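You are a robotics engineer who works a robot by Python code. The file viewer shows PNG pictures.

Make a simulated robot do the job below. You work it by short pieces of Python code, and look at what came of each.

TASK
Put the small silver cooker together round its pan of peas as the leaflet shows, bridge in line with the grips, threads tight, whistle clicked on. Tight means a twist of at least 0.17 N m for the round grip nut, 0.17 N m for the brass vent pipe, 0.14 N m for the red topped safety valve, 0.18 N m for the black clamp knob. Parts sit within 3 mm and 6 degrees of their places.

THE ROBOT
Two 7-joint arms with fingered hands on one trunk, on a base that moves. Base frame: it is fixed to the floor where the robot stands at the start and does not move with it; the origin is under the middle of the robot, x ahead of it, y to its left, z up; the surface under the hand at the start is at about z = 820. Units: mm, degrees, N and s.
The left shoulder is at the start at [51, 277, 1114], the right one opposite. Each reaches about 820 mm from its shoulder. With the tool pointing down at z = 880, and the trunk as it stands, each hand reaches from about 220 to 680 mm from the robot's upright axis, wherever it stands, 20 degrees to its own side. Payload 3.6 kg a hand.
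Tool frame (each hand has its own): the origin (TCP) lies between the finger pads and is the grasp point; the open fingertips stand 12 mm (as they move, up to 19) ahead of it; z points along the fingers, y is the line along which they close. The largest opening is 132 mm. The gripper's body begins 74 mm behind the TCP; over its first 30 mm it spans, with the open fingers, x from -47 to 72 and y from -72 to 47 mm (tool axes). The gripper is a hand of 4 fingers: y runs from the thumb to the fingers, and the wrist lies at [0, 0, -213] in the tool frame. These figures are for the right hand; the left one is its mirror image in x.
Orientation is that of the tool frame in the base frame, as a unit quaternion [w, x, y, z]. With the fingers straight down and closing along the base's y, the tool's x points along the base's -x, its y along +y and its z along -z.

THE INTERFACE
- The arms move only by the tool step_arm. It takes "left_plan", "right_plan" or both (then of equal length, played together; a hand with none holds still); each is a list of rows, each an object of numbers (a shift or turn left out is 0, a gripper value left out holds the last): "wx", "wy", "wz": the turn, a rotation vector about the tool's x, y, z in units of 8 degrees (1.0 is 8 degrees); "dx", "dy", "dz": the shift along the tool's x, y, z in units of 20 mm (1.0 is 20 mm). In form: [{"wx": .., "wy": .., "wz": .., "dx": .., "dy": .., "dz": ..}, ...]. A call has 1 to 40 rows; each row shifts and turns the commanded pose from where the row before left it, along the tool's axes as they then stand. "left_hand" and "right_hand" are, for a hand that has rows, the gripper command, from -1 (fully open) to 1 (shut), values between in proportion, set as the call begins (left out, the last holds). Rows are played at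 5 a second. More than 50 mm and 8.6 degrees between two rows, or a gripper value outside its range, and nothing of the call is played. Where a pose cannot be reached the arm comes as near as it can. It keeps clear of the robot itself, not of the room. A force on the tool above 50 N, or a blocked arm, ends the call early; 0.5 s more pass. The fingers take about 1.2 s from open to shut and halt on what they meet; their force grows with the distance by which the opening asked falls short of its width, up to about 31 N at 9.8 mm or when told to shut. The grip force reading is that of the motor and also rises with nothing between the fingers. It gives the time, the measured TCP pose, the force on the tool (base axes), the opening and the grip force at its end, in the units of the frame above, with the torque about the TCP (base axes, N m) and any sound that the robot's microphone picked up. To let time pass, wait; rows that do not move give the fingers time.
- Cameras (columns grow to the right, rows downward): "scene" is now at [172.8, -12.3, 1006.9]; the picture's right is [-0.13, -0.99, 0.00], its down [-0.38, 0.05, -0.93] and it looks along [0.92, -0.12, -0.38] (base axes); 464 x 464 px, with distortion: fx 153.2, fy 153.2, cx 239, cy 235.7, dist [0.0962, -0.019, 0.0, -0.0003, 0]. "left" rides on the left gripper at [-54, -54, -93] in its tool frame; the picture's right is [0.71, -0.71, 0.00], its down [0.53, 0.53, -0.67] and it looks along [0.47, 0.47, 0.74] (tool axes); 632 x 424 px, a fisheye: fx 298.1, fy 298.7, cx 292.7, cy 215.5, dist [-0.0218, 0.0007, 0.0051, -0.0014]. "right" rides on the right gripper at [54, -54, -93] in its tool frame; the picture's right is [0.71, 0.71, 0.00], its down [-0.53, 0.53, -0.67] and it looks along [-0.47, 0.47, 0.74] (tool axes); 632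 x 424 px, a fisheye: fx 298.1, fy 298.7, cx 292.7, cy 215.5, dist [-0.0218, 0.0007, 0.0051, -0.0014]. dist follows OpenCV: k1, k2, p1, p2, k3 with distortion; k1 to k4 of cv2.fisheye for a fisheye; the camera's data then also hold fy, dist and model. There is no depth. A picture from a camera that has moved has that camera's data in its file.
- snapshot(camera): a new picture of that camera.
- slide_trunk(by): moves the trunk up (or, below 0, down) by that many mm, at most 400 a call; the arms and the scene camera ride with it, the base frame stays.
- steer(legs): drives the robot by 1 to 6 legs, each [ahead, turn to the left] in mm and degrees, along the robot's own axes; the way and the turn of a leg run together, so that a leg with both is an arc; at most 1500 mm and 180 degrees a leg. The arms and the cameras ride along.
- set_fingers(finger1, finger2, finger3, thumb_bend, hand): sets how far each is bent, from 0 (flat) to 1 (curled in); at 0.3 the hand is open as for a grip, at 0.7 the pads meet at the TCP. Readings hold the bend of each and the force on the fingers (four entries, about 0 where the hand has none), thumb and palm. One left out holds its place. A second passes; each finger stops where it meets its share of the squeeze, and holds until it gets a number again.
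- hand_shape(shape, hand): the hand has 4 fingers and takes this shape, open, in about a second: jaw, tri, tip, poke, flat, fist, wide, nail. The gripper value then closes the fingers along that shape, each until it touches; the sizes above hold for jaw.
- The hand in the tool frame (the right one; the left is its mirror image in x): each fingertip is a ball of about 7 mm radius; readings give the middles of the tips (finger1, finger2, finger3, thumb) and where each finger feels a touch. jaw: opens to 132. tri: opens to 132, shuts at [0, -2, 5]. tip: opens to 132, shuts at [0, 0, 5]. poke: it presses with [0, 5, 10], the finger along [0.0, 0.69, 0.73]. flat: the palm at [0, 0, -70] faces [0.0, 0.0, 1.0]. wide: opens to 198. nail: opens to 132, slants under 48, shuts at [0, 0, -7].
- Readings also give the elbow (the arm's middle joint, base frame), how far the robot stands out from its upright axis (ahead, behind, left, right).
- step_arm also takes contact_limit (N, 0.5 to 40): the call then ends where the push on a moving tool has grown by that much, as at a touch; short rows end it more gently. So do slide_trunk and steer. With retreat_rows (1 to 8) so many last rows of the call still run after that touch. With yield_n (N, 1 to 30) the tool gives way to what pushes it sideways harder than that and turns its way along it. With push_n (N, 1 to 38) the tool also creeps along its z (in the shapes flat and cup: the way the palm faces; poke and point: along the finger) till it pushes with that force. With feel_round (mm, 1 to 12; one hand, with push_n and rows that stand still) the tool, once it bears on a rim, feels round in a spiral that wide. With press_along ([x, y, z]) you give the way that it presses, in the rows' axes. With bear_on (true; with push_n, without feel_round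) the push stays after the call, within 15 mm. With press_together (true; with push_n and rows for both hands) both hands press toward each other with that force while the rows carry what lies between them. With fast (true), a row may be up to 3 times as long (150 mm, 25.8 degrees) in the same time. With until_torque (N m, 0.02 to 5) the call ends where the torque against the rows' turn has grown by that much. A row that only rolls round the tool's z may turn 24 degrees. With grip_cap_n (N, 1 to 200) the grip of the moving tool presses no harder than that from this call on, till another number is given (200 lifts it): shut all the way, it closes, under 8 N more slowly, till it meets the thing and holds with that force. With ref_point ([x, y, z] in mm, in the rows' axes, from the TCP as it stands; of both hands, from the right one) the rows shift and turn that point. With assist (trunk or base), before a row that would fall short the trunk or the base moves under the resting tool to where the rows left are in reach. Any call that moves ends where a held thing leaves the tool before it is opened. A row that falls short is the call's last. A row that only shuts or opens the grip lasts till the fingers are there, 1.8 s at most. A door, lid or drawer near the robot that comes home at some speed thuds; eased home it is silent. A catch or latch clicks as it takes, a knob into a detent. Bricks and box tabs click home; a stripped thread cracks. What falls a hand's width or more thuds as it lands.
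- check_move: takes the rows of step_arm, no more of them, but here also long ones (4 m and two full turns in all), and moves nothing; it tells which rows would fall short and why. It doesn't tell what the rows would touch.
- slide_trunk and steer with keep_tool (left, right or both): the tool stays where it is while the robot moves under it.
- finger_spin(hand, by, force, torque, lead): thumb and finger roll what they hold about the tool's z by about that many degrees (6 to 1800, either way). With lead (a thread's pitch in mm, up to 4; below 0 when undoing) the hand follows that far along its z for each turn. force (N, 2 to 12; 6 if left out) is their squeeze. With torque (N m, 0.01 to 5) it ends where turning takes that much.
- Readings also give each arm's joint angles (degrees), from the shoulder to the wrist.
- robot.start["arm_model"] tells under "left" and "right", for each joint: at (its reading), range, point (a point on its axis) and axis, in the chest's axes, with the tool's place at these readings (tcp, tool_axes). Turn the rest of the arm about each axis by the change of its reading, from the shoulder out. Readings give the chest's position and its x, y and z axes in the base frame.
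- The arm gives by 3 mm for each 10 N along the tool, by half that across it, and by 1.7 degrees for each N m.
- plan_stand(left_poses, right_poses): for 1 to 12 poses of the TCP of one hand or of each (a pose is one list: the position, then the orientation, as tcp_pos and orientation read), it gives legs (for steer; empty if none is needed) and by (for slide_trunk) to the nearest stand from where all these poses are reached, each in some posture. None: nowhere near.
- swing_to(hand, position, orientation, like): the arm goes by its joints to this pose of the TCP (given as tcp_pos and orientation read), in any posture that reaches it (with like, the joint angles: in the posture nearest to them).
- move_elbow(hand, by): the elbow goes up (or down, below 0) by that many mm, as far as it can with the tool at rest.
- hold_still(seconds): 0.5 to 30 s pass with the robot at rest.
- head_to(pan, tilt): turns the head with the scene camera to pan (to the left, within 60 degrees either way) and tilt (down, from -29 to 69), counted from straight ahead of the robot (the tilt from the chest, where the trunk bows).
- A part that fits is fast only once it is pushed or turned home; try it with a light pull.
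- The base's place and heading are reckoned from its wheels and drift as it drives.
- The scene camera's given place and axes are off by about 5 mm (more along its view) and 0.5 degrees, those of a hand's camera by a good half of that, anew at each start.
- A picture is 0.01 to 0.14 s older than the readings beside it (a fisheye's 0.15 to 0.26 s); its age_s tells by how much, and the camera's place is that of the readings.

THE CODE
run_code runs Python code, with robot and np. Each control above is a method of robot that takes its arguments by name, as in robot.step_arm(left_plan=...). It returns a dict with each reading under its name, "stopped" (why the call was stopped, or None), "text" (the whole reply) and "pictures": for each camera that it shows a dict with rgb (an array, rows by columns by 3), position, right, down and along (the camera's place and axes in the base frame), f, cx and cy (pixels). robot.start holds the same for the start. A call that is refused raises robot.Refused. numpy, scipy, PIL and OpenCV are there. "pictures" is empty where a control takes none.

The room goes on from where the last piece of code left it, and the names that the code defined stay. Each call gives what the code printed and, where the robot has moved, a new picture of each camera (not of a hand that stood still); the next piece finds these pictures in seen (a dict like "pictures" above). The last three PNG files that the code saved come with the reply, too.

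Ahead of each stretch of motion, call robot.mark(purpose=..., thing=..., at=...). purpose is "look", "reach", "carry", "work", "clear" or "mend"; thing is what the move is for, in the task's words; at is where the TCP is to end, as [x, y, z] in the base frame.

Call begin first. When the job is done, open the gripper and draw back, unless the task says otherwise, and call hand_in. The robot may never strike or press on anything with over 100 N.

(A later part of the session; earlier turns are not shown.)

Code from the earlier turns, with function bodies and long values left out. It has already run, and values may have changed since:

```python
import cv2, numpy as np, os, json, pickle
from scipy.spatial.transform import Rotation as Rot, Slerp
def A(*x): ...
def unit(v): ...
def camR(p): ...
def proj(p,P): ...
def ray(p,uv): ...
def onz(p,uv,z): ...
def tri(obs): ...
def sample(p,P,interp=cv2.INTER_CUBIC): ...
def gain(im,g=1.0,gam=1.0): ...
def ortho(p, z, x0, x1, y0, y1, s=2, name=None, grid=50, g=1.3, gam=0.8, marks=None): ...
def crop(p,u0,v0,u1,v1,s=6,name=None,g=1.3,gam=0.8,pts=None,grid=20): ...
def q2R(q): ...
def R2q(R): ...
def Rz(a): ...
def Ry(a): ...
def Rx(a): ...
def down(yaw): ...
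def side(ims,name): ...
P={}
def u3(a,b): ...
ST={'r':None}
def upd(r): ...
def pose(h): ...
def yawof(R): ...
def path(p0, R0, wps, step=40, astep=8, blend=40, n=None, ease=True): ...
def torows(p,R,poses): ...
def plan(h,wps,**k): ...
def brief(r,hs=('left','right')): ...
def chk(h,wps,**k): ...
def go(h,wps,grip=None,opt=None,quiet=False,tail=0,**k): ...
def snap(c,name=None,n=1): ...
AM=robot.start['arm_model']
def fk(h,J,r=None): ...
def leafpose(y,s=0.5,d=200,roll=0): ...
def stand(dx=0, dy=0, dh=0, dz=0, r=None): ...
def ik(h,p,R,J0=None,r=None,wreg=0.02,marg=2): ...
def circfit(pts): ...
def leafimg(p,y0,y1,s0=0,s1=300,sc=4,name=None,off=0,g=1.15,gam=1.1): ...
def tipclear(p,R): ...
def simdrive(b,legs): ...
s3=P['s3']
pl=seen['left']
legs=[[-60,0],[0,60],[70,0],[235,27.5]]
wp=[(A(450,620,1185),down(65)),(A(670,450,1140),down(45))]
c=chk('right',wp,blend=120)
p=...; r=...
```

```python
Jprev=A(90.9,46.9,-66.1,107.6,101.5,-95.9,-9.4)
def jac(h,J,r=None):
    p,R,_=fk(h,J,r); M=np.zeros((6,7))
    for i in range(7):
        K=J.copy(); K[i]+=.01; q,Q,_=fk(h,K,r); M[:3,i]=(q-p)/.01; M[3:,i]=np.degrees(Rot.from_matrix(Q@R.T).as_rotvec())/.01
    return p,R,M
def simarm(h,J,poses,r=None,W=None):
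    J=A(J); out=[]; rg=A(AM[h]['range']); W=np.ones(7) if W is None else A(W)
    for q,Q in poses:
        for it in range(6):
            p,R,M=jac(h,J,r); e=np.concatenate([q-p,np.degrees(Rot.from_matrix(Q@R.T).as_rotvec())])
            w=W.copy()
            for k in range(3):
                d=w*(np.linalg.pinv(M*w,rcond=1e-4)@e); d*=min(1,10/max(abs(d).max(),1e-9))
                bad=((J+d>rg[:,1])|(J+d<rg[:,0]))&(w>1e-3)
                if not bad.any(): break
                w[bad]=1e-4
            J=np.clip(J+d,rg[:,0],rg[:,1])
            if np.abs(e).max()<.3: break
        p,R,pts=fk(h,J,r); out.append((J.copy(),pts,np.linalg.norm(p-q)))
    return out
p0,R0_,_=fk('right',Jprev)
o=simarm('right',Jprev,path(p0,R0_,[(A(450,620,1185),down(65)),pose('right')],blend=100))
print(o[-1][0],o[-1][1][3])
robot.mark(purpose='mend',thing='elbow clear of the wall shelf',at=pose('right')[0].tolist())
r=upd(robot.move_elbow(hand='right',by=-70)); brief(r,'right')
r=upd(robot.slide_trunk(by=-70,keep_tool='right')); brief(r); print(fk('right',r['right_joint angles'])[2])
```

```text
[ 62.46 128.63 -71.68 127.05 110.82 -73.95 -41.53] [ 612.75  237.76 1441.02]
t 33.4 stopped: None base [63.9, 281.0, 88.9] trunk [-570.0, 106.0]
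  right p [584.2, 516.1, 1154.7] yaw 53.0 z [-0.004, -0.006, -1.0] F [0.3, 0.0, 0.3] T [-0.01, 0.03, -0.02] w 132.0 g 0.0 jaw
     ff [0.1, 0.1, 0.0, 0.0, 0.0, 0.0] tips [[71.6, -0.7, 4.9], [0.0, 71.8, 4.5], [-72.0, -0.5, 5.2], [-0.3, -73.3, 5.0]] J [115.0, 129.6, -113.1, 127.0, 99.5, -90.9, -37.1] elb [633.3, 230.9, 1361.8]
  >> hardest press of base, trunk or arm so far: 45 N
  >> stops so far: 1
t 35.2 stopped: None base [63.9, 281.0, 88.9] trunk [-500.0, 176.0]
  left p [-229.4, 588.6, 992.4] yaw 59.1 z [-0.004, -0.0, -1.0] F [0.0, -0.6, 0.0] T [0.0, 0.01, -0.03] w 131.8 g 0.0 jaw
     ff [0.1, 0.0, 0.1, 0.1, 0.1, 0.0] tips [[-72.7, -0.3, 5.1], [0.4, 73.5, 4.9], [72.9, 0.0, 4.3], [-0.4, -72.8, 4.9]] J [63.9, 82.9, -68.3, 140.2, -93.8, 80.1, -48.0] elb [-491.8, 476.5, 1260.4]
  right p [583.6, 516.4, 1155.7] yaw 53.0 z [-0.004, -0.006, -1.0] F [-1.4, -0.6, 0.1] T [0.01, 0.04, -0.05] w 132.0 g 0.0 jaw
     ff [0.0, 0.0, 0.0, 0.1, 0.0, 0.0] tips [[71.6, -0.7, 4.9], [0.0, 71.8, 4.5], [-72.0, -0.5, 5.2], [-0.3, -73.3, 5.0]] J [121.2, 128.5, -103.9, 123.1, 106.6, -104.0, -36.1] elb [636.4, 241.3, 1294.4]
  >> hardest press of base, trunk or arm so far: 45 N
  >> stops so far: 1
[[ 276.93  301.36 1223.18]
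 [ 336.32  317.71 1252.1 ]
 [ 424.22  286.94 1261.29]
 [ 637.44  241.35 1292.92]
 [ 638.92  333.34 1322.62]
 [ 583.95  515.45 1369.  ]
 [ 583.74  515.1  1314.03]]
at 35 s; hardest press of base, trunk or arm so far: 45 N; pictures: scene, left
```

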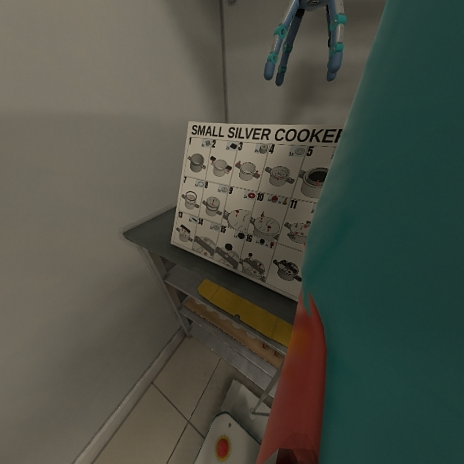

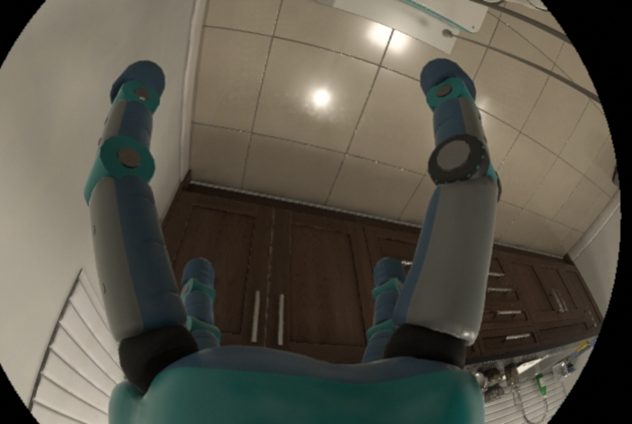

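```python
h4=r'''
def leafdist(q):
    a=A(335,0,830); b=A(500,0,1092); v=b-a; w=A(q[0],0,q[2])-a; t=np.clip(w@v/(v@v),0,1)
    dy=max(0,285-q[1],q[1]-735); return np.hypot(np.linalg.norm(w-t*v),dy)
def shelfdist(q): return np.hypot(max(0,480-q[0]),max(0,1488-q[2]))
def armcheck(wps,r=None,J=None,start=None,verbose=True,**k):
    p,R=start or pose('right'); ps=path(p,R,wps,**k)
    o=simarm('right',J if J is not None else ST['r']['right_joint angles'],ps,r); ms=ml=mh=1e9
    for (J,pts,e),(q,Q) in zip(o,ps):
        for a,b in ((1,3),(3,5),(5,6)):
            for t in np.linspace(0,1,8):
                x=pts[a]+(pts[b]-pts[a])*t; ms=min(ms,shelfdist(x)-60); ml=min(ml,leafdist(x)-60)
        for t,rad in (((54,-54,-105),35),((0,0,-100),55),((80,0,-5),25),((-80,0,-5),25),((0,73,5),10),((0,-73,5),10)):
            mh=min(mh,leafdist(q+Q@A(t))-rad)
    Js=np.array([x[0] for x in o])
    if verbose: print('clear: shelf %d leaflet arm %d hand %d | elbow z %d..%d end'%(ms,ml,mh,min(x[1][3][2] for x in o),max(x[1][3][2] for x in o)),o[-1][1][3].round(),'J',Js[-1].round(),'err %.1f'%max(x[2] for x in o))
    return min(ms,ml,mh),o
def mv(wps,purpose=None,thing=None,force=False,minc=15,grip=None,opt=None,tail=0,**k):
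    c,o=armcheck(wps,**k); t=robot.check_move(right_plan=plan('right',wps,**k)[:40])['text']
    if ('fall short' in t or c<minc) and not force:
        print('NOT MOVED:',t); return None
    if purpose:
        end=[w[0] for w in wps if w[0] is not None]
        robot.mark(purpose=purpose,thing=thing,at=[float(x) for x in (end[-1] if end else pose('right')[0])])
    return go('right',wps,grip=grip,opt=opt,tail=tail,**k)
def dry(wps,**k):
    armcheck(wps,**k); print(robot.check_move(right_plan=plan('right',wps,**k)[:40])['text'].split('\n')[0])
'''
open('h4.py','w').write(h4); exec(h4)
w2=(A(690,410,1080),down(0)); w3=(A(620,130,1030),down(-100)); w4=(A(440,0,990),down(-170)); w5=(A(385,35,930),down(-200))
dry([w2,w3,w4,w5])
dry([w2,w3])
r=mv([(A(650,480,1140),down(35)),w2],'reach','black grip')
if r: p=snap('right','p2',6); ortho(p,905,520,860,300,760,2.6,'a.png',g=1.6)
```

```text
clear: shelf -40 leaflet arm 83 hand 44 | elbow z 1255..1468 end [ 618.  274. 1374.] J [  -2.  122. -142.  144.  114.   18.  132.] err 107.0
right hand would fall short: row 8, 9, 10, 11, 12, 13, 14, 15, 16, 33 (row 8: joint 2 at its end (1 is at the shoulder); short by 18.0 mm and 7.0 degrees; another posture of the arm reaches the last pose; with assist the robot looks for a place from which the rows are in reach)
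clear: shelf -30 leaflet arm 109 hand 44 | elbow z 1251..1458 end [ 542.  242. 1459.] J [ 22. 147. -86. 128. 114. -32.  19.] err 223.3
right hand would fall short: row 8, 9, 10, 11, 12, 13, 14, 15, 16, 17 (row 8: joint 2 at its end (1 is at the shoulder); short by 15.0 mm and 6.0 degrees; another posture of the arm reaches the last pose; with assist the robot looks for a place from which the rows are in reach)
clear: shelf 62 leaflet arm 109 hand 54 | elbow z 1251..1324 end [ 584.  143. 1325.] J [ 87. 146. -99. 117. 104. -82. -16.] err 0.0
t 37.9 stopped: None base [63.9, 281.0, 88.9] trunk [-500.0, 176.0]
  right p [692.0, 413.3, 1081.1] yaw -0.0 z [-0.002, 0.002, -1.0] F [-0.1, 0.1, 0.2] T [-0.03, -0.01, 0.02] w 132.0 g 0.1 jaw
     ff [0.1, 0.0, 0.0, 0.1, 0.1, 0.0] tips [[71.6, -0.7, 4.9], [0.0, 71.8, 4.5], [-72.0, -0.5, 5.2], [-0.3, -73.3, 5.0]] J [93.9, 146.8, -101.9, 116.3, 100.9, -86.6, -15.3] elb [587.2, 140.0, 1305.1]
  >> right joints allow a turn about the tool's z of: [190.0, -150.0]
  >> hardest press of base, trunk or arm so far: 45 N
  >> stops so far: 1
at 38 s; hardest press of base, trunk or arm so far: 45 N; pictures: scene, right, a.png
```

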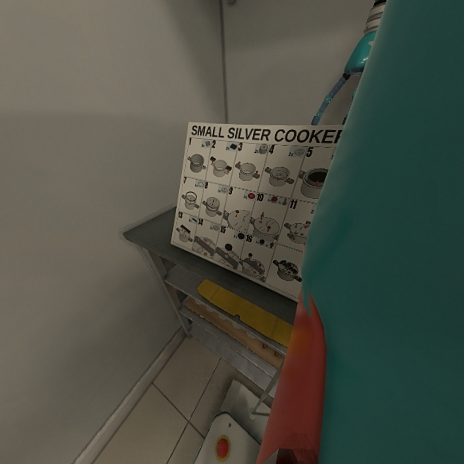

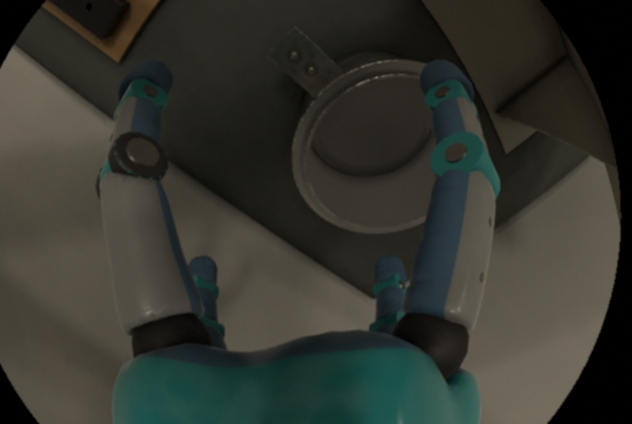

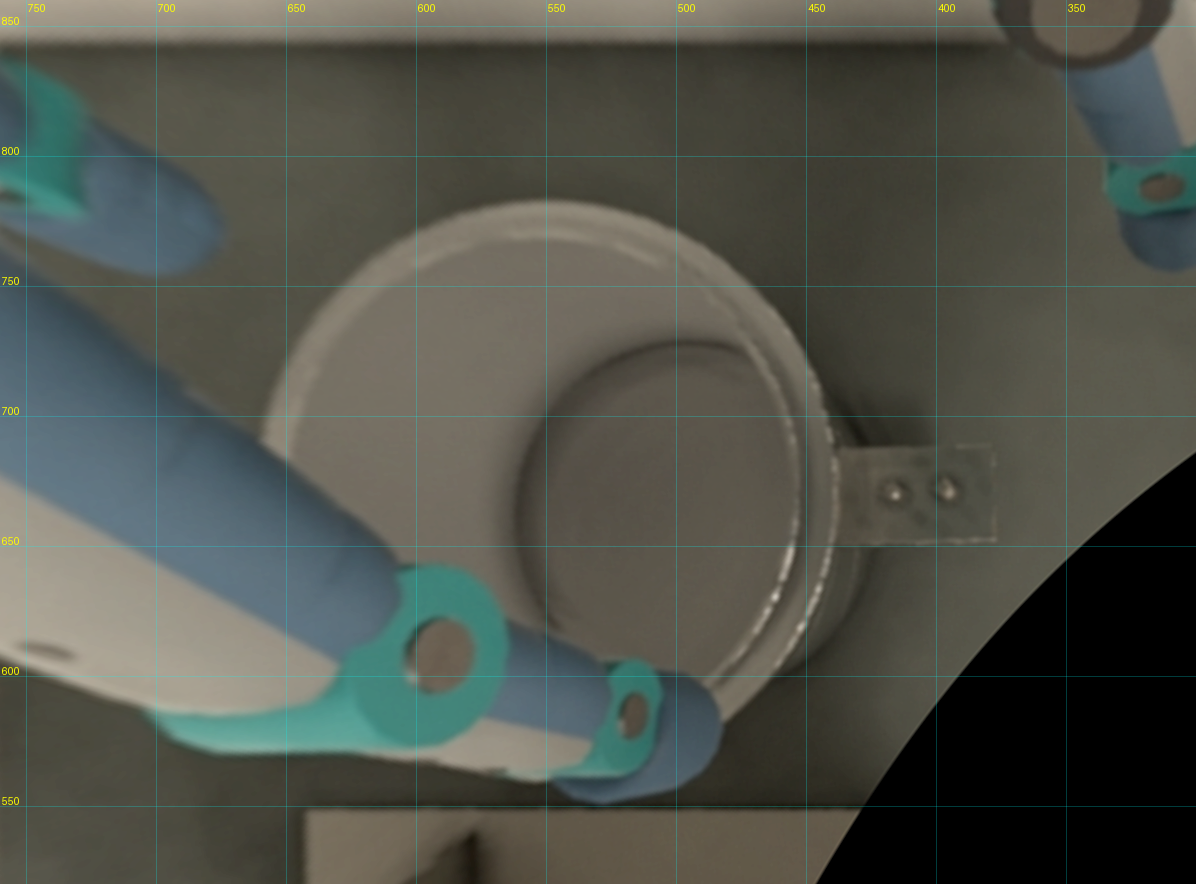

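```python
robot.mark(purpose='reach',thing='black grip',at=[680,-150,1081])
r=upd(robot.steer(legs=[[-560,0]])); brief(r,'right')
p=snap('right','b1',6); q=snap('scene','s5',4)
ortho(p,850,450,860,-330,260,2.2,'a.png',g=1.6)
ortho(q,850,290,860,-200,300,2.0,'b.png',g=1.4)
```

```text
t 41.5 stopped: None base [48.4, -287.6, 89.2] trunk [-501.0, 175.0]
  right p [678.7, -154.7, 1082.3] yaw 0.7 z [-0.002, -0.0, -1.0] F [-0.1, 0.3, 0.0] T [0.01, -0.02, 0.01] w 132.0 g 0.1 jaw
     ff [0.0, 0.0, 0.0, 0.1, 0.0, 0.0] tips [[71.6, -0.7, 4.9], [0.0, 71.8, 4.5], [-72.0, -0.5, 5.2], [-0.3, -73.3, 5.0]] J [93.9, 146.8, -101.8, 116.2, 100.9, -86.7, -15.4] elb [577.5, -425.6, 1308.4]
  >> hardest press of base, trunk or arm so far: 45 N
  >> stops so far: 1
at 42 s; hardest press of base, trunk or arm so far: 45 N; pictures: scene, right, left, a.png, b.png
```

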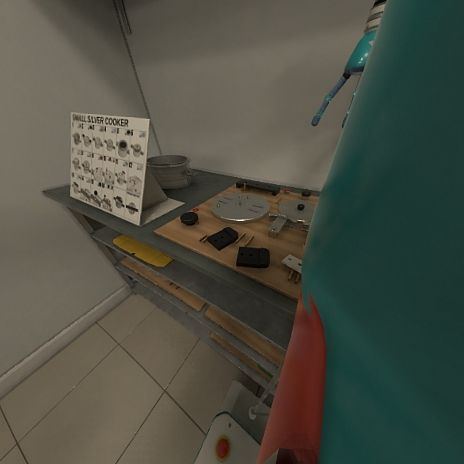

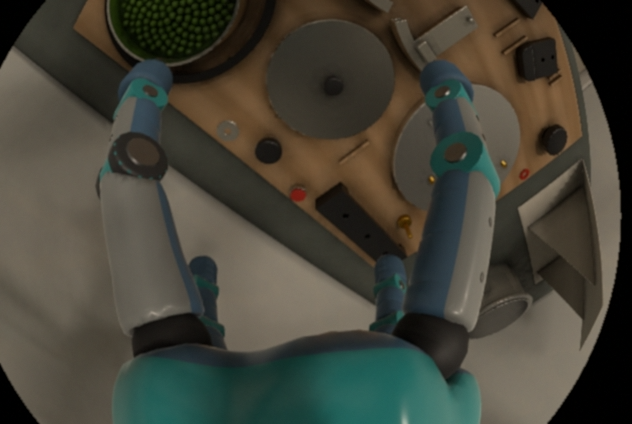

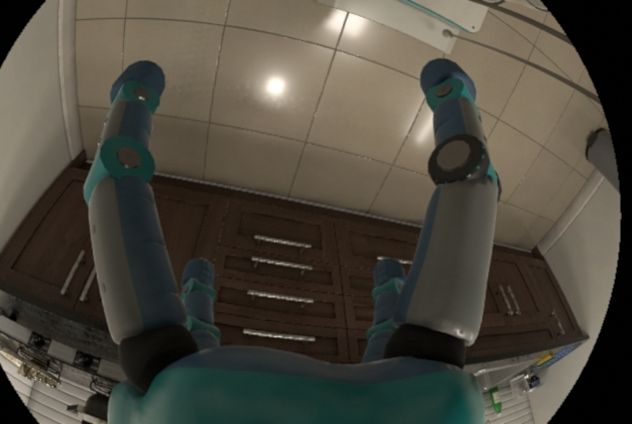

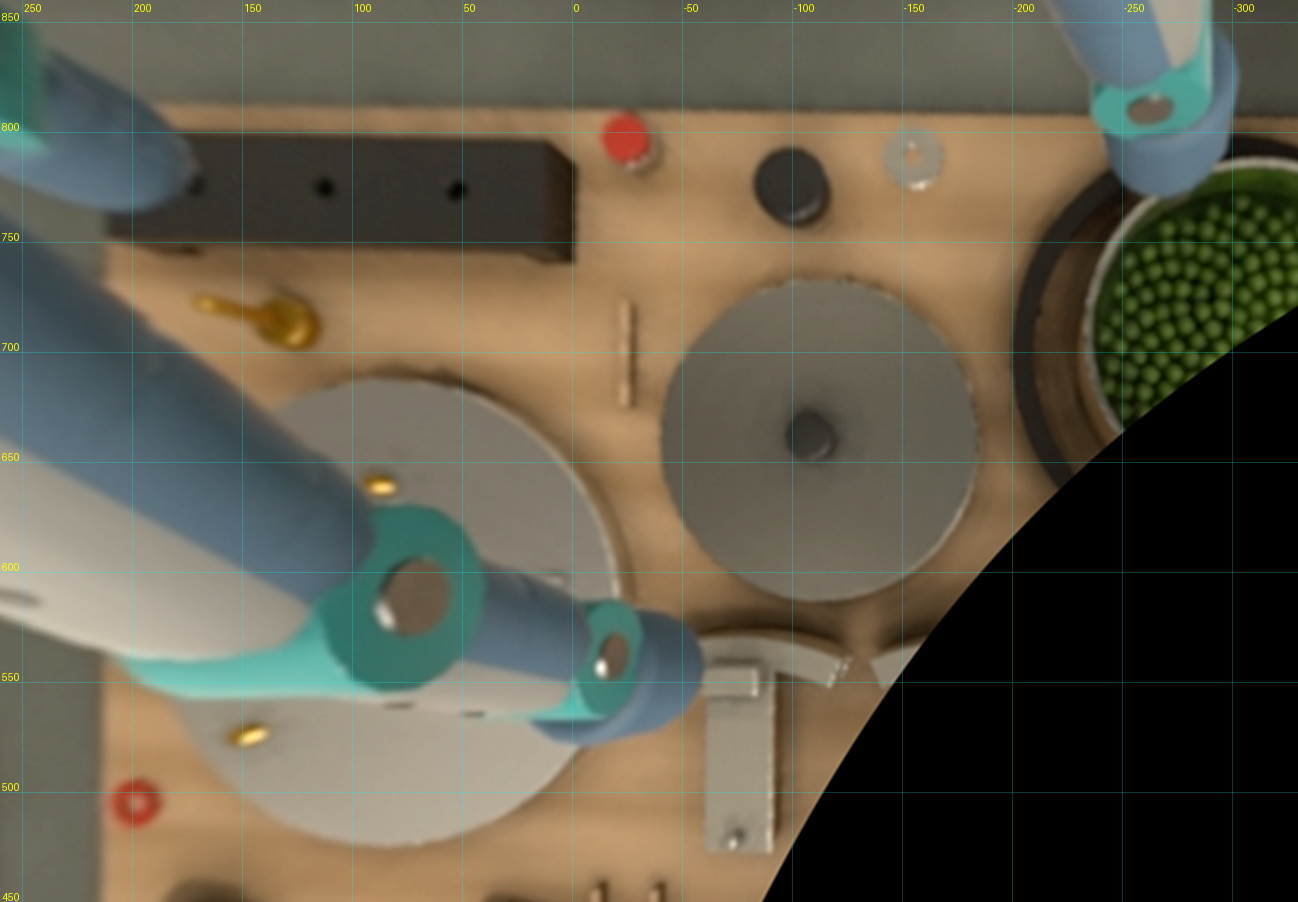

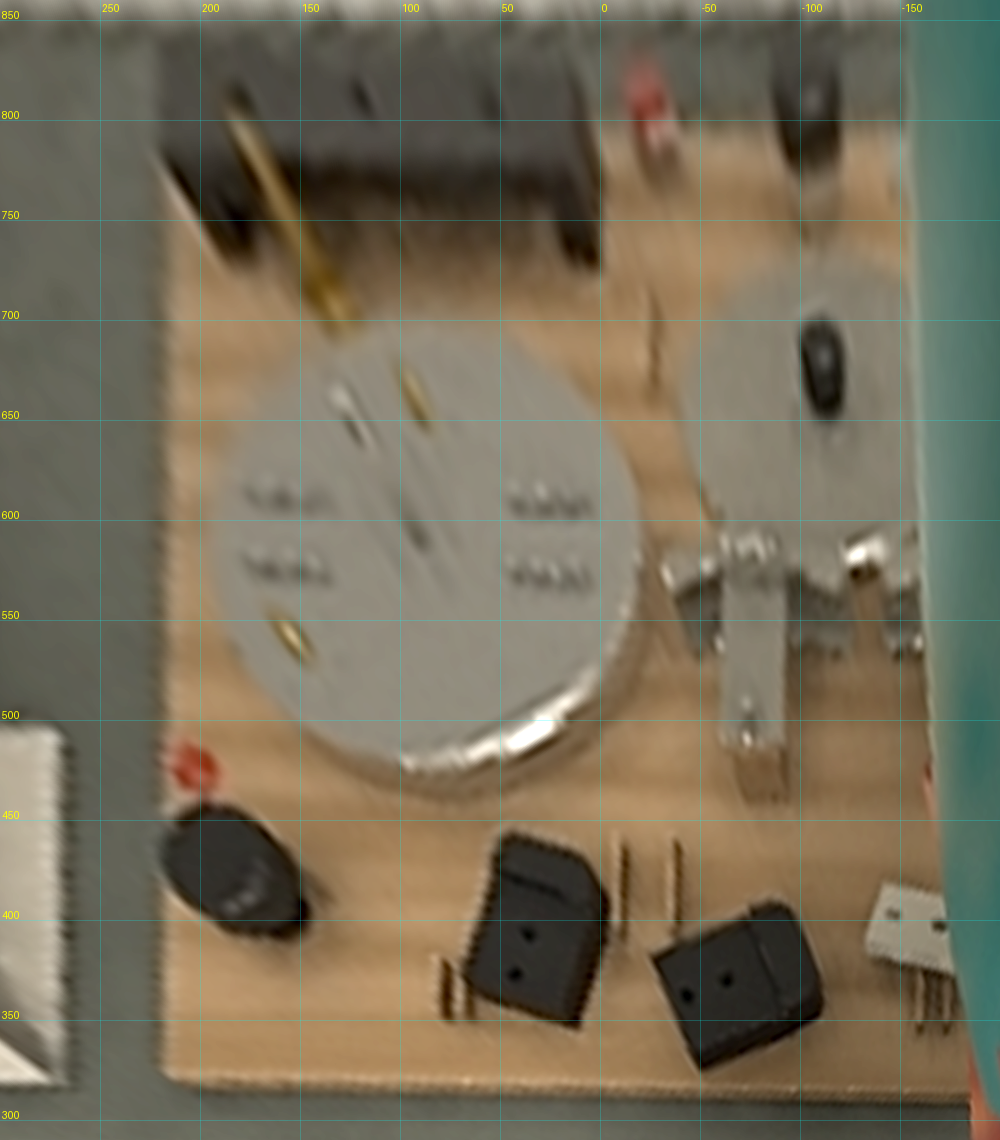

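```python
robot.mark(purpose='reach',thing='black grip',at=[388,30,950])
r=upd(robot.hand_shape(shape='tip',hand='right')); brief(r,'right'); print(r['right_bend'])
snap('right','b1tip',3)
def gv(w): return float(np.clip(1-2*w/132,-1,1))
r=mv([(A(480,-10,1020),down(-14)),(A(388,30,950),down(-20))],'reach','black grip',grip=gv(85),blend=80)
if r:
    p=snap('right','gA1',6); ortho(p,850,320,500,-60,120,6,'a.png',g=2.2,grid=10)
```

```text
t 42.4 stopped: None base [48.4, -287.5, 89.2] trunk [-501.0, 175.0]
  right p [679.2, -155.1, 1080.1] yaw 0.6 z [-0.002, -0.0, -1.0] F [0.9, 0.0, 0.0] T [0.0, 0.05, 0.0] w 132.0 g 0.0 tip
     ff [0.0, 0.0, 0.0, 0.0, 0.0, 0.1] tips [[94.1, 0.2, -6.7], [0.0, 71.8, 4.5], [-94.0, 0.0, -7.0], [-0.3, -73.3, 5.0]] J [93.9, 146.8, -101.9, 116.2, 100.9, -86.6, -15.3] elb [577.5, -425.6, 1308.4]
  >> hardest press of base, trunk or arm so far: 45 N
  >> stops so far: 1
[0.08, 0.3, 0.08, 0.23]
clear: shelf 96 leaflet arm 215 hand 176 | elbow z 1308..1331 end [ 597. -102. 1314.] J [  89.   84. -110.  132.   82.  -59.   84.] err 0.0
t 45.2 stopped: None base [48.4, -287.5, 89.2] trunk [-501.0, 175.0]
  right p [388.0, 34.1, 952.6] yaw -19.9 z [0.001, 0.004, -1.0] F [-0.4, 0.3, -0.1] T [-0.01, 0.02, 0.0] w 85.7 g 0.1 tip
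     ff [0.1, 0.0, 0.0, 0.1, 0.0, 0.0] tips [[95.4, -0.8, -8.9], [0.3, 49.0, 4.5], [-89.6, 0.0, -4.0], [0.1, -49.5, 5.1]] J [87.8, 84.4, -107.2, 132.2, 83.2, -60.5, 83.6] elb [599.0, -103.8, 1313.0]
  >> right joints allow a turn about the tool's z of: [90.0, -250.0]
  >> hardest press of base, trunk or arm so far: 45 N
  >> stops so far: 1
at 45 s; hardest press of base, trunk or arm so far: 45 N; pictures: scene, right, a.png
```

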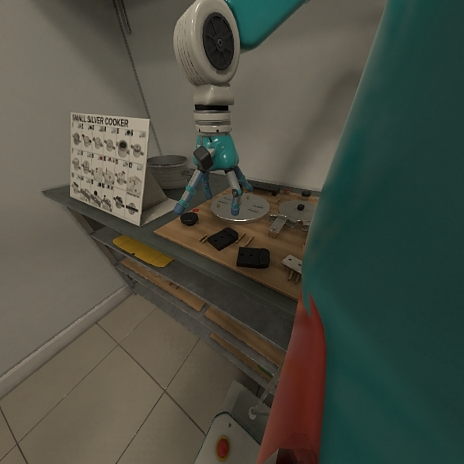

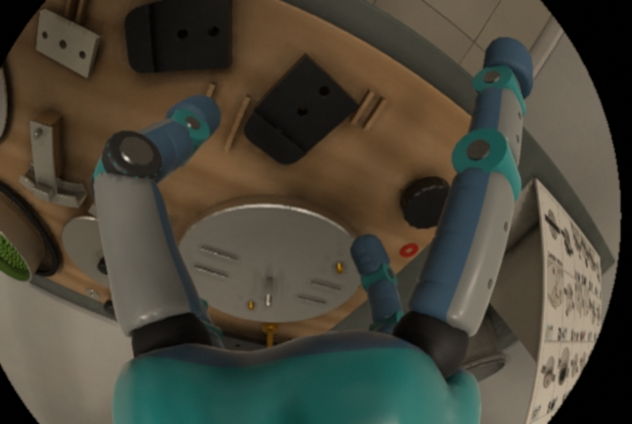

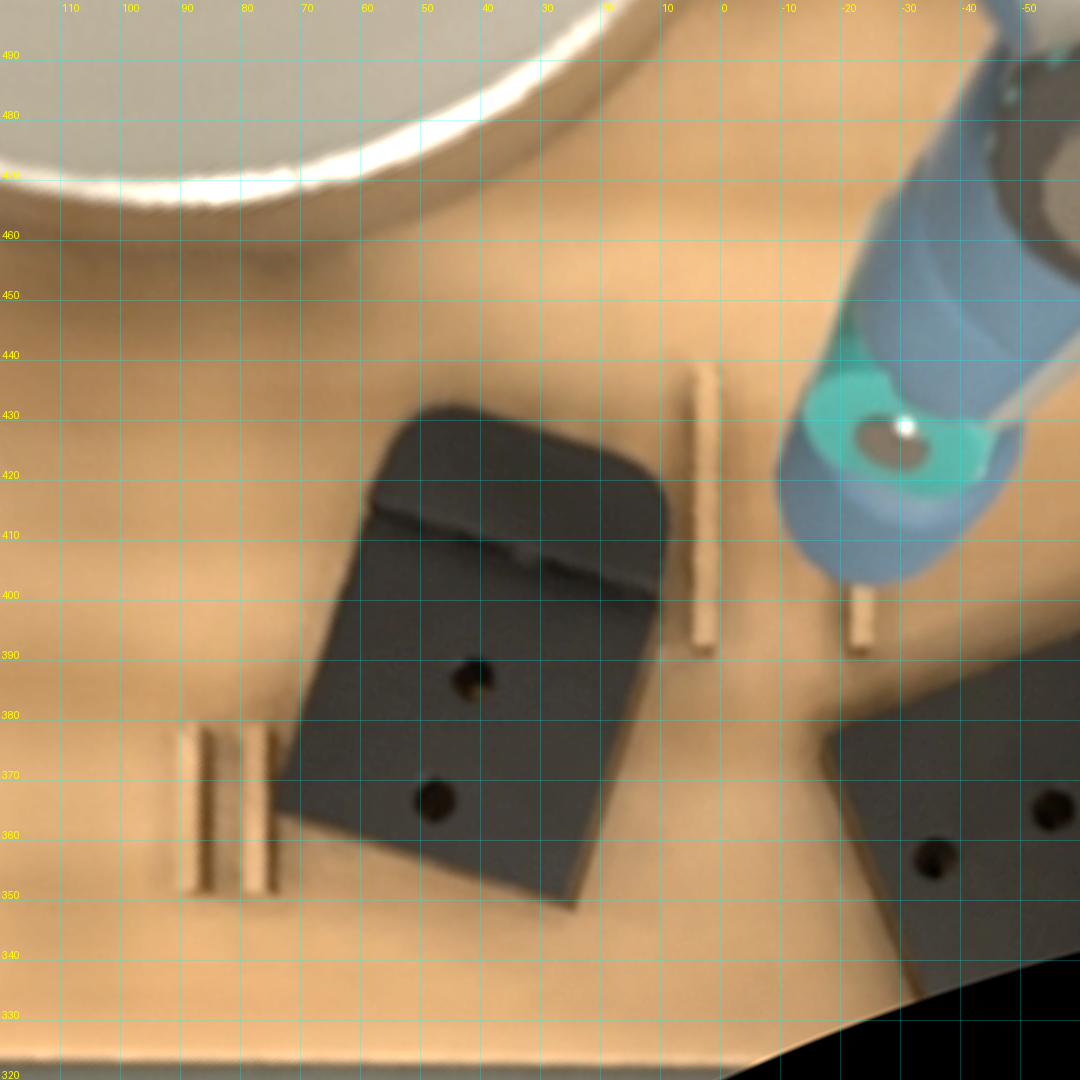

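```python
print(pose('right'))
print(robot.check_move(right_plan=[dict(dx=0.)])['text'])
print(robot.check_move(right_plan=[dict(dx=5.,wz=90/8)])['text'])
p=P['gA1']; tp,tR=pose('right')
print('cam in tool',tR.T@(p['position']-tp), tR.T@camR(p))
def toolcam(p):
    s=p['st']; tp=A(s['right_tcp_pos']); tR=q2R(s['right_orientation']); q=dict(p); q['position']=tR.T@(p['position']-tp); C=tR.T@camR(p); q['right'],q['down'],q['along']=C.T; return q
for n in ('p1','p2','b1','b1tip','gA1'): print(n,toolcam(P[n])['position'])
def onplane(p,uv,n,d):
    r=ray(p,uv); o=p['position']; t=(d-o@A(n))/(r@A(n)); return o+r*t[...,None]
print('jaw f1',onplane(toolcam(P['b1']),A([(456,152),(442,91),(446,76)]),(0,1,0),-9))
print('tip f1',onplane(toolcam(P['gA1']),A([(479,150),(492,76),(508,55)]),(0,1,0),-9))
print('thumb',onplane(toolcam(P['gA1']),A([(143,154),(192,123)]),(1,0,0),9))
side([crop(P['b1'],490,10,590,110,8,g=2,grid=10),crop(P['gA1'],220,40,400,180,5,g=2,grid=10)],'a.png')
```

```text
(array([388. ,  34.1, 952.6]), array([[-0.94,  0.34,  0.  ],
       [ 0.34,  0.94,  0.  ],
       [ 0.  ,  0.  , -1.  ]]))
every row is in reach
right fingertips at the last pose, as now bent (base frame): [[298.0, 64.0, 960.0], [405.0, 77.0, 946.0], [472.0, 0.0, 955.0], [371.0, -15.0, 946.0]]
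every row is in reach
right fingertips at the last pose, as now bent (base frame): [[327.0, 155.0, 960.0], [340.0, 48.0, 946.0], [263.0, -20.0, 955.0], [248.0, 82.0, 946.0]]
cam in tool [ 54.2  -53.93 -92.78] [[ 0.71 -0.52 -0.47]
 [ 0.71  0.53  0.47]
 [ 0.   -0.67  0.74]]
p1 [ 53.65 -51.86 -92.02]
p2 [ 56.08 -54.92 -90.7 ]
b1 [ 54.14 -54.56 -90.99]
b1tip [ 55.13 -53.85 -91.99]
gA1 [ 54.2  -53.93 -92.78]
jaw f1 [[ 59.69  -9.   -38.75]
 [ 68.83  -9.   -13.95]
 [ 73.77  -9.    -8.29]]
tip f1 [[ 64.3   -9.   -44.68]
 [ 82.43  -9.   -25.16]
 [ 92.07  -9.   -21.59]]
thumb [[  9.   -56.75 -38.65]
 [  9.   -50.92 -13.99]]
at 45 s; hardest press of base, trunk or arm so far: 45 N; pictures: scene, a.png
```

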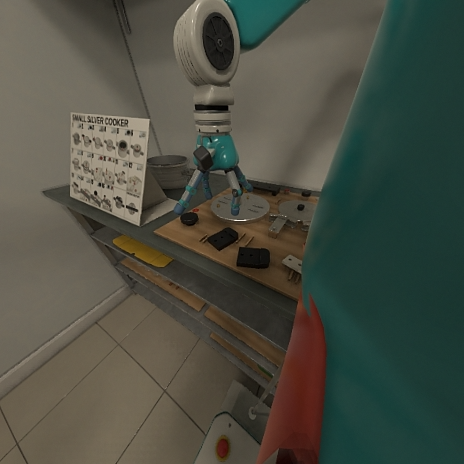

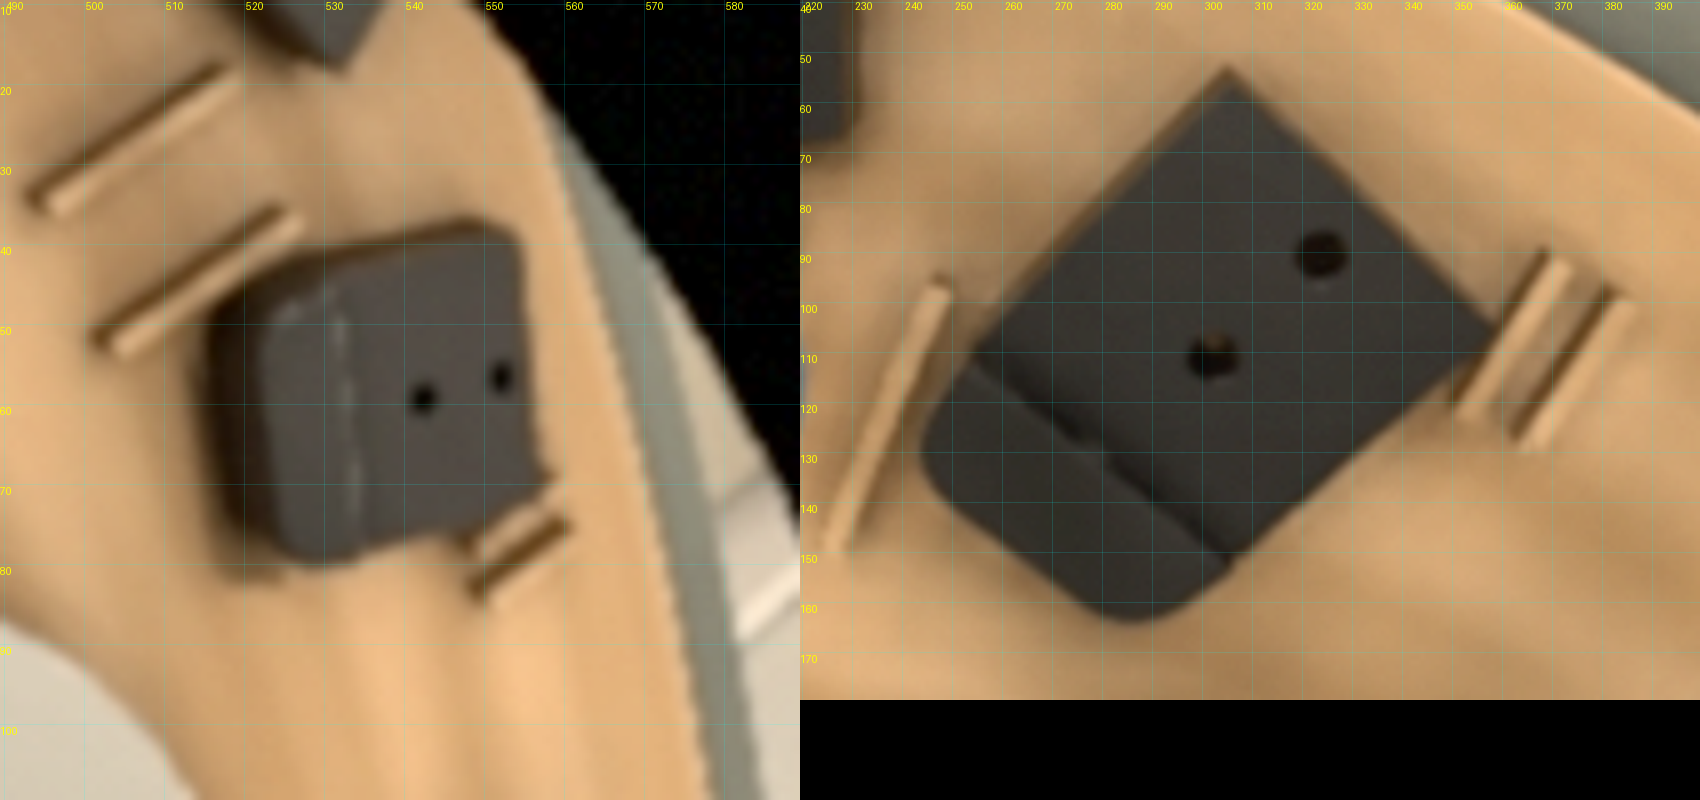

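```python
r=robot.snapshot(camera='right'); print(r['text']); print(r['pictures']['right']['position'], P['gA1']['position'])
def blob(p,uv,rad=7,dark=True,it=3):
    g=p['rgb'].astype(float).mean(2); u,v=uv
    for i in range(it):
        U,V=np.meshgrid(np.arange(int(u)-rad-3,int(u)+rad+4),np.arange(int(v)-rad-3,int(v)+rad+4)); d=np.hypot(U-u,V-v); G=g[V,U]
        bg=np.median(G[(d>rad)&(d<rad+2)]); w=(bg-G if dark else G-bg); w=np.clip(w,0,None)*(d<=rad); m=w.max(); w=np.clip((w-.25*m)/(.35*m),0,1)
        u,v=(U*w).sum()/w.sum(),(V*w).sum()/w.sum()
    return A(u,v)
for a,b in [((542.5,59),(302,111)),((552,56.5),(323.5,90.5))]:
    ua=blob(P['b1'],a,3); ub=blob(P['gA1'],b,8); print(ua,ub,tri([(P['b1'],ua),(P['gA1'],ub)]))
print('red washer',tri([(P['b1'],A(524.5,174.5)),(P['gA1'],A(408.5,250.5))]))
print('stick end',tri([(P['b1'],A(503.5,53.3)),(P['gA1'],A(227,150))]))
```

```text
taken
[ 318.6    1.5 1045.2] [ 318.6    1.5 1045.2]
[542.45  59.47] [302.01 111.44] (array([389.41,  41.47, 840.46]), [1.28, 2.45])
[552.14  56.65] [323.75  90.51] (array([368.02,  48.18, 839.94]), [1.23, 2.49])
red washer (array([485.59, 228.31, 829.64]), [0.69, 1.03])
stick end (array([447.76,   1.59, 832.65]), [1.51, 2.43])
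at 45 s; hardest press of base, trunk or arm so far: 45 N; pictures: none, as the robot has not moved
```

```python
h5=r'''
CN=np.stack([unit([1,1,0]),np.zeros(3),np.zeros(3)],1)
'''
Cs=[camR(toolcam(P[n])) for n in ('gA1','p2','b1','b1tip','p1')]
for C in Cs: print(C.round(4).tolist())
C0=pose('right')[1].T@camR(P['gA1'])
al=unit([-.4721,.4721,.7445]); ri=unit([1,1,0]); CN=np.stack([ri,np.cross(al,ri),al],1); TN=A(54,-54,-93)
print(np.degrees(Rot.from_matrix(CN.T@C0).as_rotvec()))
def nomcam(p):
    q=dict(p); q['position']=TN.copy(); q['right'],q['down'],q['along']=CN.T; return q
def ballpts(cam,c,r,n=24):
    d=unit(c-cam['position']); a=unit(np.cross(d,[0,0,1])); b=np.cross(d,a); t=np.linspace(0,2*np.pi,n,endpoint=False)
    return c+r*(np.outer(np.cos(t),a)+np.outer(np.sin(t),b))
ims=[]
for n in ('b1','gA1'):
    cam=nomcam(P[n])
    for t in P[n]['st']['right_fingertips']:
        uv=proj(cam,A(t)); u,v=int(uv[0]),int(uv[1])
        ims.append(crop(cam,u-35,v-35,u+35,v+35,5,g=2,pts=ballpts(cam,A(t),7),grid=10))
side(ims[:4],'a.png'); side(ims[4:],'b.png')
```

```text
[[0.7085, -0.5246, -0.472], [0.7057, 0.5283, 0.472], [0.0017, -0.6675, 0.7446]]
[[0.7069, -0.5259, -0.473], [0.7073, 0.5259, 0.4723], [0.0004, -0.6685, 0.7438]]
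[[0.7054, -0.5268, -0.4742], [0.7088, 0.5237, 0.4726], [-0.0006, -0.6695, 0.7428]]
[[0.7074, -0.526, -0.4722], [0.7069, 0.5253, 0.4738], [-0.0012, -0.6689, 0.7434]]
[[0.7079, -0.5249, -0.4727], [0.7063, 0.5274, 0.4721], [0.0015, -0.6681, 0.7441]]
[ 0.01  0.   -0.15]
at 45 s; hardest press of base, trunk or arm so far: 45 N; pictures: a.png, b.png
```

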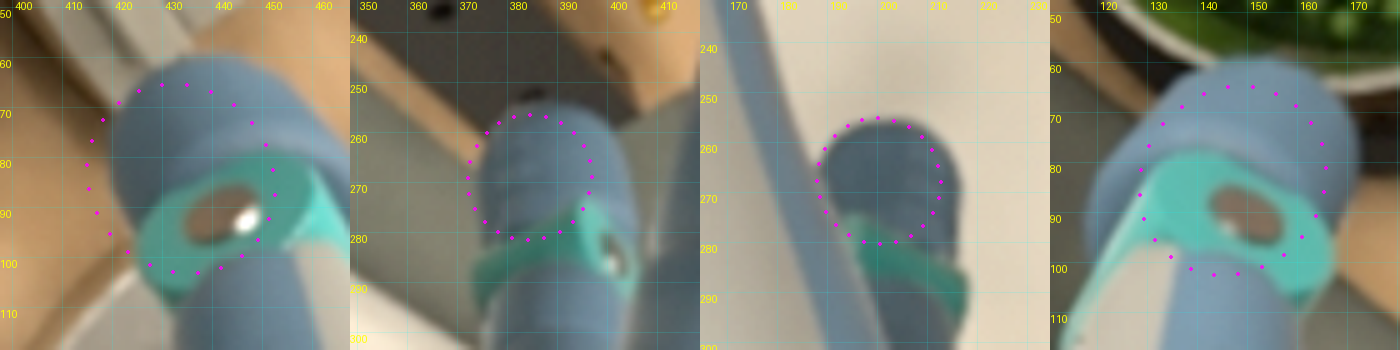

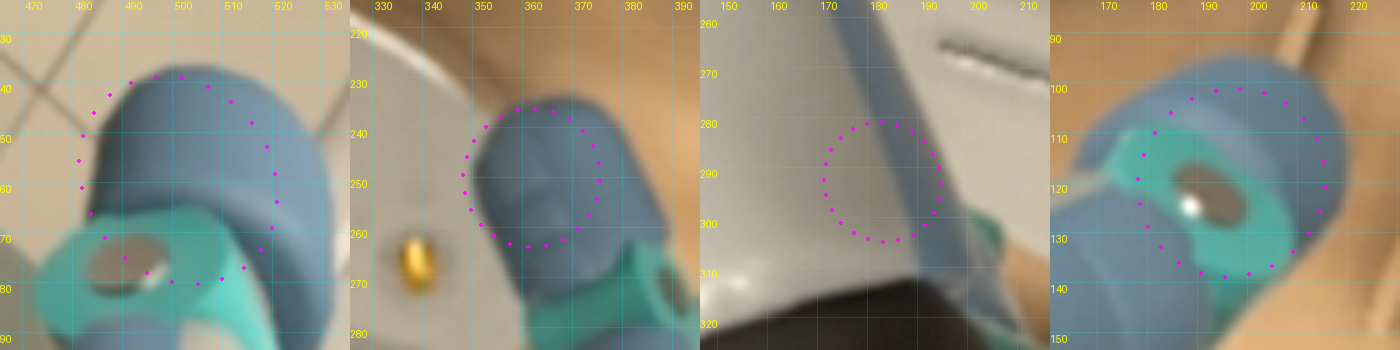

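```python
h5=r'''
_al=unit([-.4721,.4721,.7445]); _ri=unit([1,1,0]); CN=np.stack([_ri,np.cross(_al,_ri),_al],1); TN=A(54,-54,-93)
CAL=dict(t=A(-1.4,-1.4,0),w=A(0,0,0))
def tcpof(p):
    R=camR(p.get('raw',p))@CN.T; return A(p.get('raw',p)['position'])-R@TN, R
def cc(p,t=None,w=None):
    raw=p.get('raw',p); tp,R=tcpof(raw); q=dict(p); q['raw']=raw
    t=CAL['t'] if t is None else t; w=CAL['w'] if w is None else w
    q['position']=tp+R@(TN+t); C=R@Rot.from_rotvec(np.radians(w)).as_matrix()@CN; q['right'],q['down'],q['along']=C.T; return q
def tcam(p,t=None,w=None):
    q=dict(p); t=CAL['t'] if t is None else t; w=CAL['w'] if w is None else w
    q['position']=TN+t; q['right'],q['down'],q['along']=(Rot.from_rotvec(np.radians(w)).as_matrix()@CN).T; return q
def look(name,n=6):
    p=snap('right',name,n); tp,R=tcpof(p); print('  look',name,'tcp',tp.round(1),'yaw %.1f'%yawof(R))
    ST['r']=dict(ST['r']); ST['r']['right_tcp_pos']=tp.tolist(); ST['r']['right_orientation']=R2q(R)
    return cc(p)
def gv(w): return float(np.clip(1-2*w/132,-1,1))
def az(v): return float(np.degrees(np.arctan2(v[1],v[0])))
def dirv(a): return A(np.cos(np.radians(a)),np.sin(np.radians(a)),0)
def blob(p,uv,rad=7,dark=True,it=3):
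    g=p['rgb'].astype(float).mean(2); u,v=uv
    for i in range(it):
        U,V=np.meshgrid(np.arange(int(u)-rad-3,int(u)+rad+4),np.arange(int(v)-rad-3,int(v)+rad+4)); d=np.hypot(U-u,V-v); G=g[V,U]
        bg=np.median(G[(d>rad)&(d<rad+2)]); w=(bg-G if dark else G-bg); w=np.clip(w,0,None)*(d<=rad); m=w.max(); w=np.clip((w-.25*m)/(.35*m),0,1)
        u,v=(U*w).sum()/w.sum(),(V*w).sum()/w.sum()
    return A(u,v)
def onplane(p,uv,n,d):
    r=ray(p,uv); o=p['position']; t=(d-o@A(n))/(r@A(n)); return o+r*t[...,None]
def circfit(pts):
    pts=A(pts); M=np.c_[2*pts[:,0],2*pts[:,1],np.ones(len(pts))]; s=np.linalg.lstsq(M,(pts[:,:2]**2).sum(1),rcond=None)[0]
    r=np.sqrt(s[2]+s[0]**2+s[1]**2); return A(s[0],s[1],r), np.std(np.hypot(pts[:,0]-s[0],pts[:,1]-s[1]))
def circ(c,r,z,n=48,a0=0,a1=360):
    t=np.radians(np.linspace(a0,a1,n,endpoint=False)); return np.stack([c[0]+r*np.cos(t),c[1]+r*np.sin(t),np.full(n,float(z))],1)
'''
open('h5.py','w').write(h5); exec(h5)
g=cc(P['gA1']); hs=onz(g,A(302.0,111.2),840); hp=onz(g,A(323.75,90.5),840); print(hs,hp,az(hs-hp),np.linalg.norm(hs-hp))
tA=hs+6*unit(hs-hp); tA[2]=872
r=mv([(tA,down(-17.3))],'reach','black grip',grip=gv(72),step=30)
p=look('gA2'); ortho(p,840,335,455,-15,105,8,'a.png',g=2.2,grid=10,marks=[hs,hp])
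```

```text
[391.23  41.32 840.  ] [369.77  48.   840.  ] -17.28874906373216 22.48116467873399
clear: shelf 124 leaflet arm 191 hand 171 | elbow z 1268..1303 end [ 589.  -75. 1269.] J [  78.   77. -111.  124.   73.  -52.   84.] err 0.0
t 46.5 stopped: None base [48.4, -287.5, 89.2] trunk [-501.0, 175.0]
  right p [397.0, 37.2, 867.5] yaw -17.6 z [0.002, -0.002, -1.0] F [0.4, -0.4, 0.7] T [0.01, 0.01, -0.01] w 71.5 g 0.1 tip
     ff [0.0, 0.1, 0.0, 0.0, 0.0, 0.1] tips [[93.0, -0.5, -6.6], [-0.2, 41.5, 4.3], [-95.9, 0.1, -9.0], [0.3, -42.4, 4.7]] J [77.9, 76.5, -111.3, 124.2, 72.3, -52.0, 84.4] elb [589.4, -75.0, 1266.6]
  >> right joints allow a turn about the tool's z of: [90.0, -260.0]
  >> hardest press of base, trunk or arm so far: 45 N
  >> stops so far: 1
  look gA2 tcp [396.9  37.1 868.2] yaw -17.5
at 47 s; hardest press of base, trunk or arm so far: 45 N; pictures: scene, right, a.png
```

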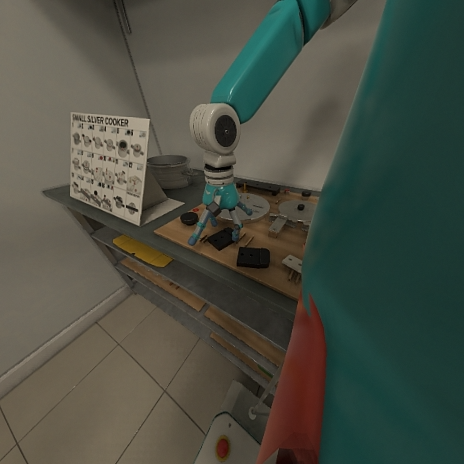

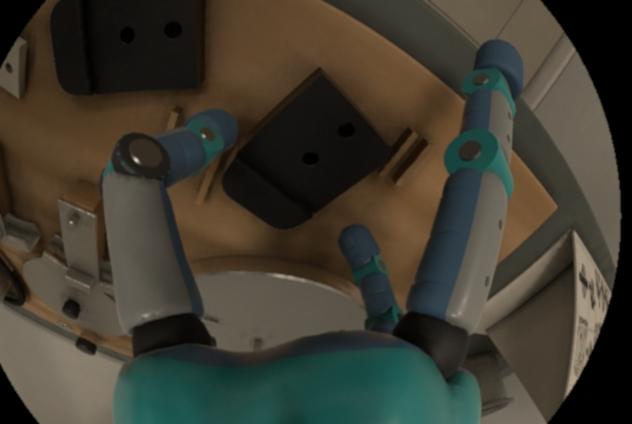

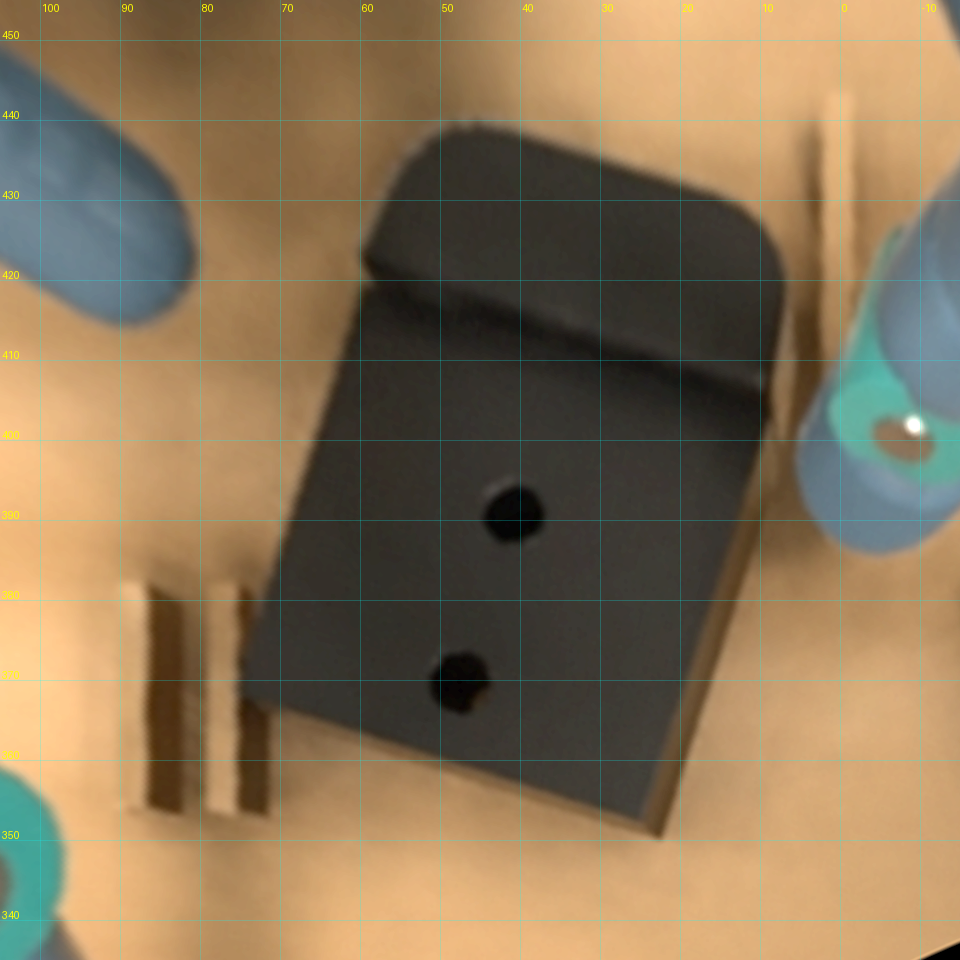

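```python
def cmdpose():
    t=robot.check_move(right_plan=[dict(dx=0.)])['text']; l=[x for x in t.split('\n') if 'fingertips' in x][0]
    T=A(json.loads(l[l.index('[['):])); f=A(ST['r']['right_fingertips']); R=pose('right')[1]
    return (T-f@R.T).mean(0)
print('cmd',cmdpose(),'meas',pose('right')[0])
g=cc(P['gA2']); us=blob(g,(310,158),11); up=blob(g,(346,130),11)
print(tri([(cc(P['gA1']),A(302,111.2)),(g,us)]),tri([(cc(P['gA1']),A(323.75,90.5)),(g,up)]))
hs=onz(g,us,840); hp=onz(g,up,840); print(hs,hp,az(hs-hp),np.linalg.norm(hs-hp))
tA=hs+3.5*unit(hs-hp)
r=mv([(A(tA[0],tA[1],852),down(-17.3)),(A(tA[0],tA[1],837),None)],'reach','black grip',step=6,blend=5,opt=dict(contact_limit=3))
print('cmd',cmdpose())
p=look('gA3')
```

```text
cmd [396.68  36.01 870.1 ] meas [396.88  37.13 868.18]
(array([392.96,  42.32, 835.05]), [0.01, 0.01]) (array([370.41,  48.51, 837.65]), [0.11, 0.17])
[390.48  40.68 840.  ] [369.72  47.57 840.  ] -18.336290590619516 21.875872748240216
clear: shelf 163 leaflet arm 188 hand 175 | elbow z 1245..1264 end [ 581.  -62. 1246.] J [  74.   72. -112.  120.   69.  -49.   86.] err 0.0
t 48.6 stopped: stopped in row 7 (right hand): the force on the tool changed by as much as was asked; the commanded pose now lies on the row's line, as far along as the tool got base [48.4, -287.5, 89.2] trunk [-502.0, 174.0]
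  right p [393.2, 39.8, 843.0] yaw -17.2 z [-0.001, 0.006, -1.0] F [0.3, 0.0, 4.1] T [0.14, -0.04, -0.03] w 71.4 g 0.0 tip
     ff [0.0, 3.3, 0.0, 0.0, 0.1, 0.1] tips [[89.8, -0.3, -5.1], [-0.2, 41.5, 4.3], [-95.9, 0.1, -9.0], [0.3, -42.4, 4.7]] J [74.4, 73.4, -111.1, 121.3, 68.4, -49.9, 86.3] elb [585.5, -64.5, 1249.5]
  >> right_touch: [-, [-0.9, 42.8, 12.3], -, -]
  >> right joints allow a turn about the tool's z of: [90.0, -270.0]
  >> hardest press of base, trunk or arm so far: 45 N
  >> stops so far: 1
  >> stopped in row 7 (right hand): the force on the tool changed by as much as was asked; the commanded pose now lies on the row's line, as far along as the tool got
cmd [393.65  38.22 841.48]
  look gA3 tcp [391.3  40.8 840.5] yaw -17.2
at 49 s; hardest press of base, trunk or arm so far: 45 N; pictures: scene, right
```

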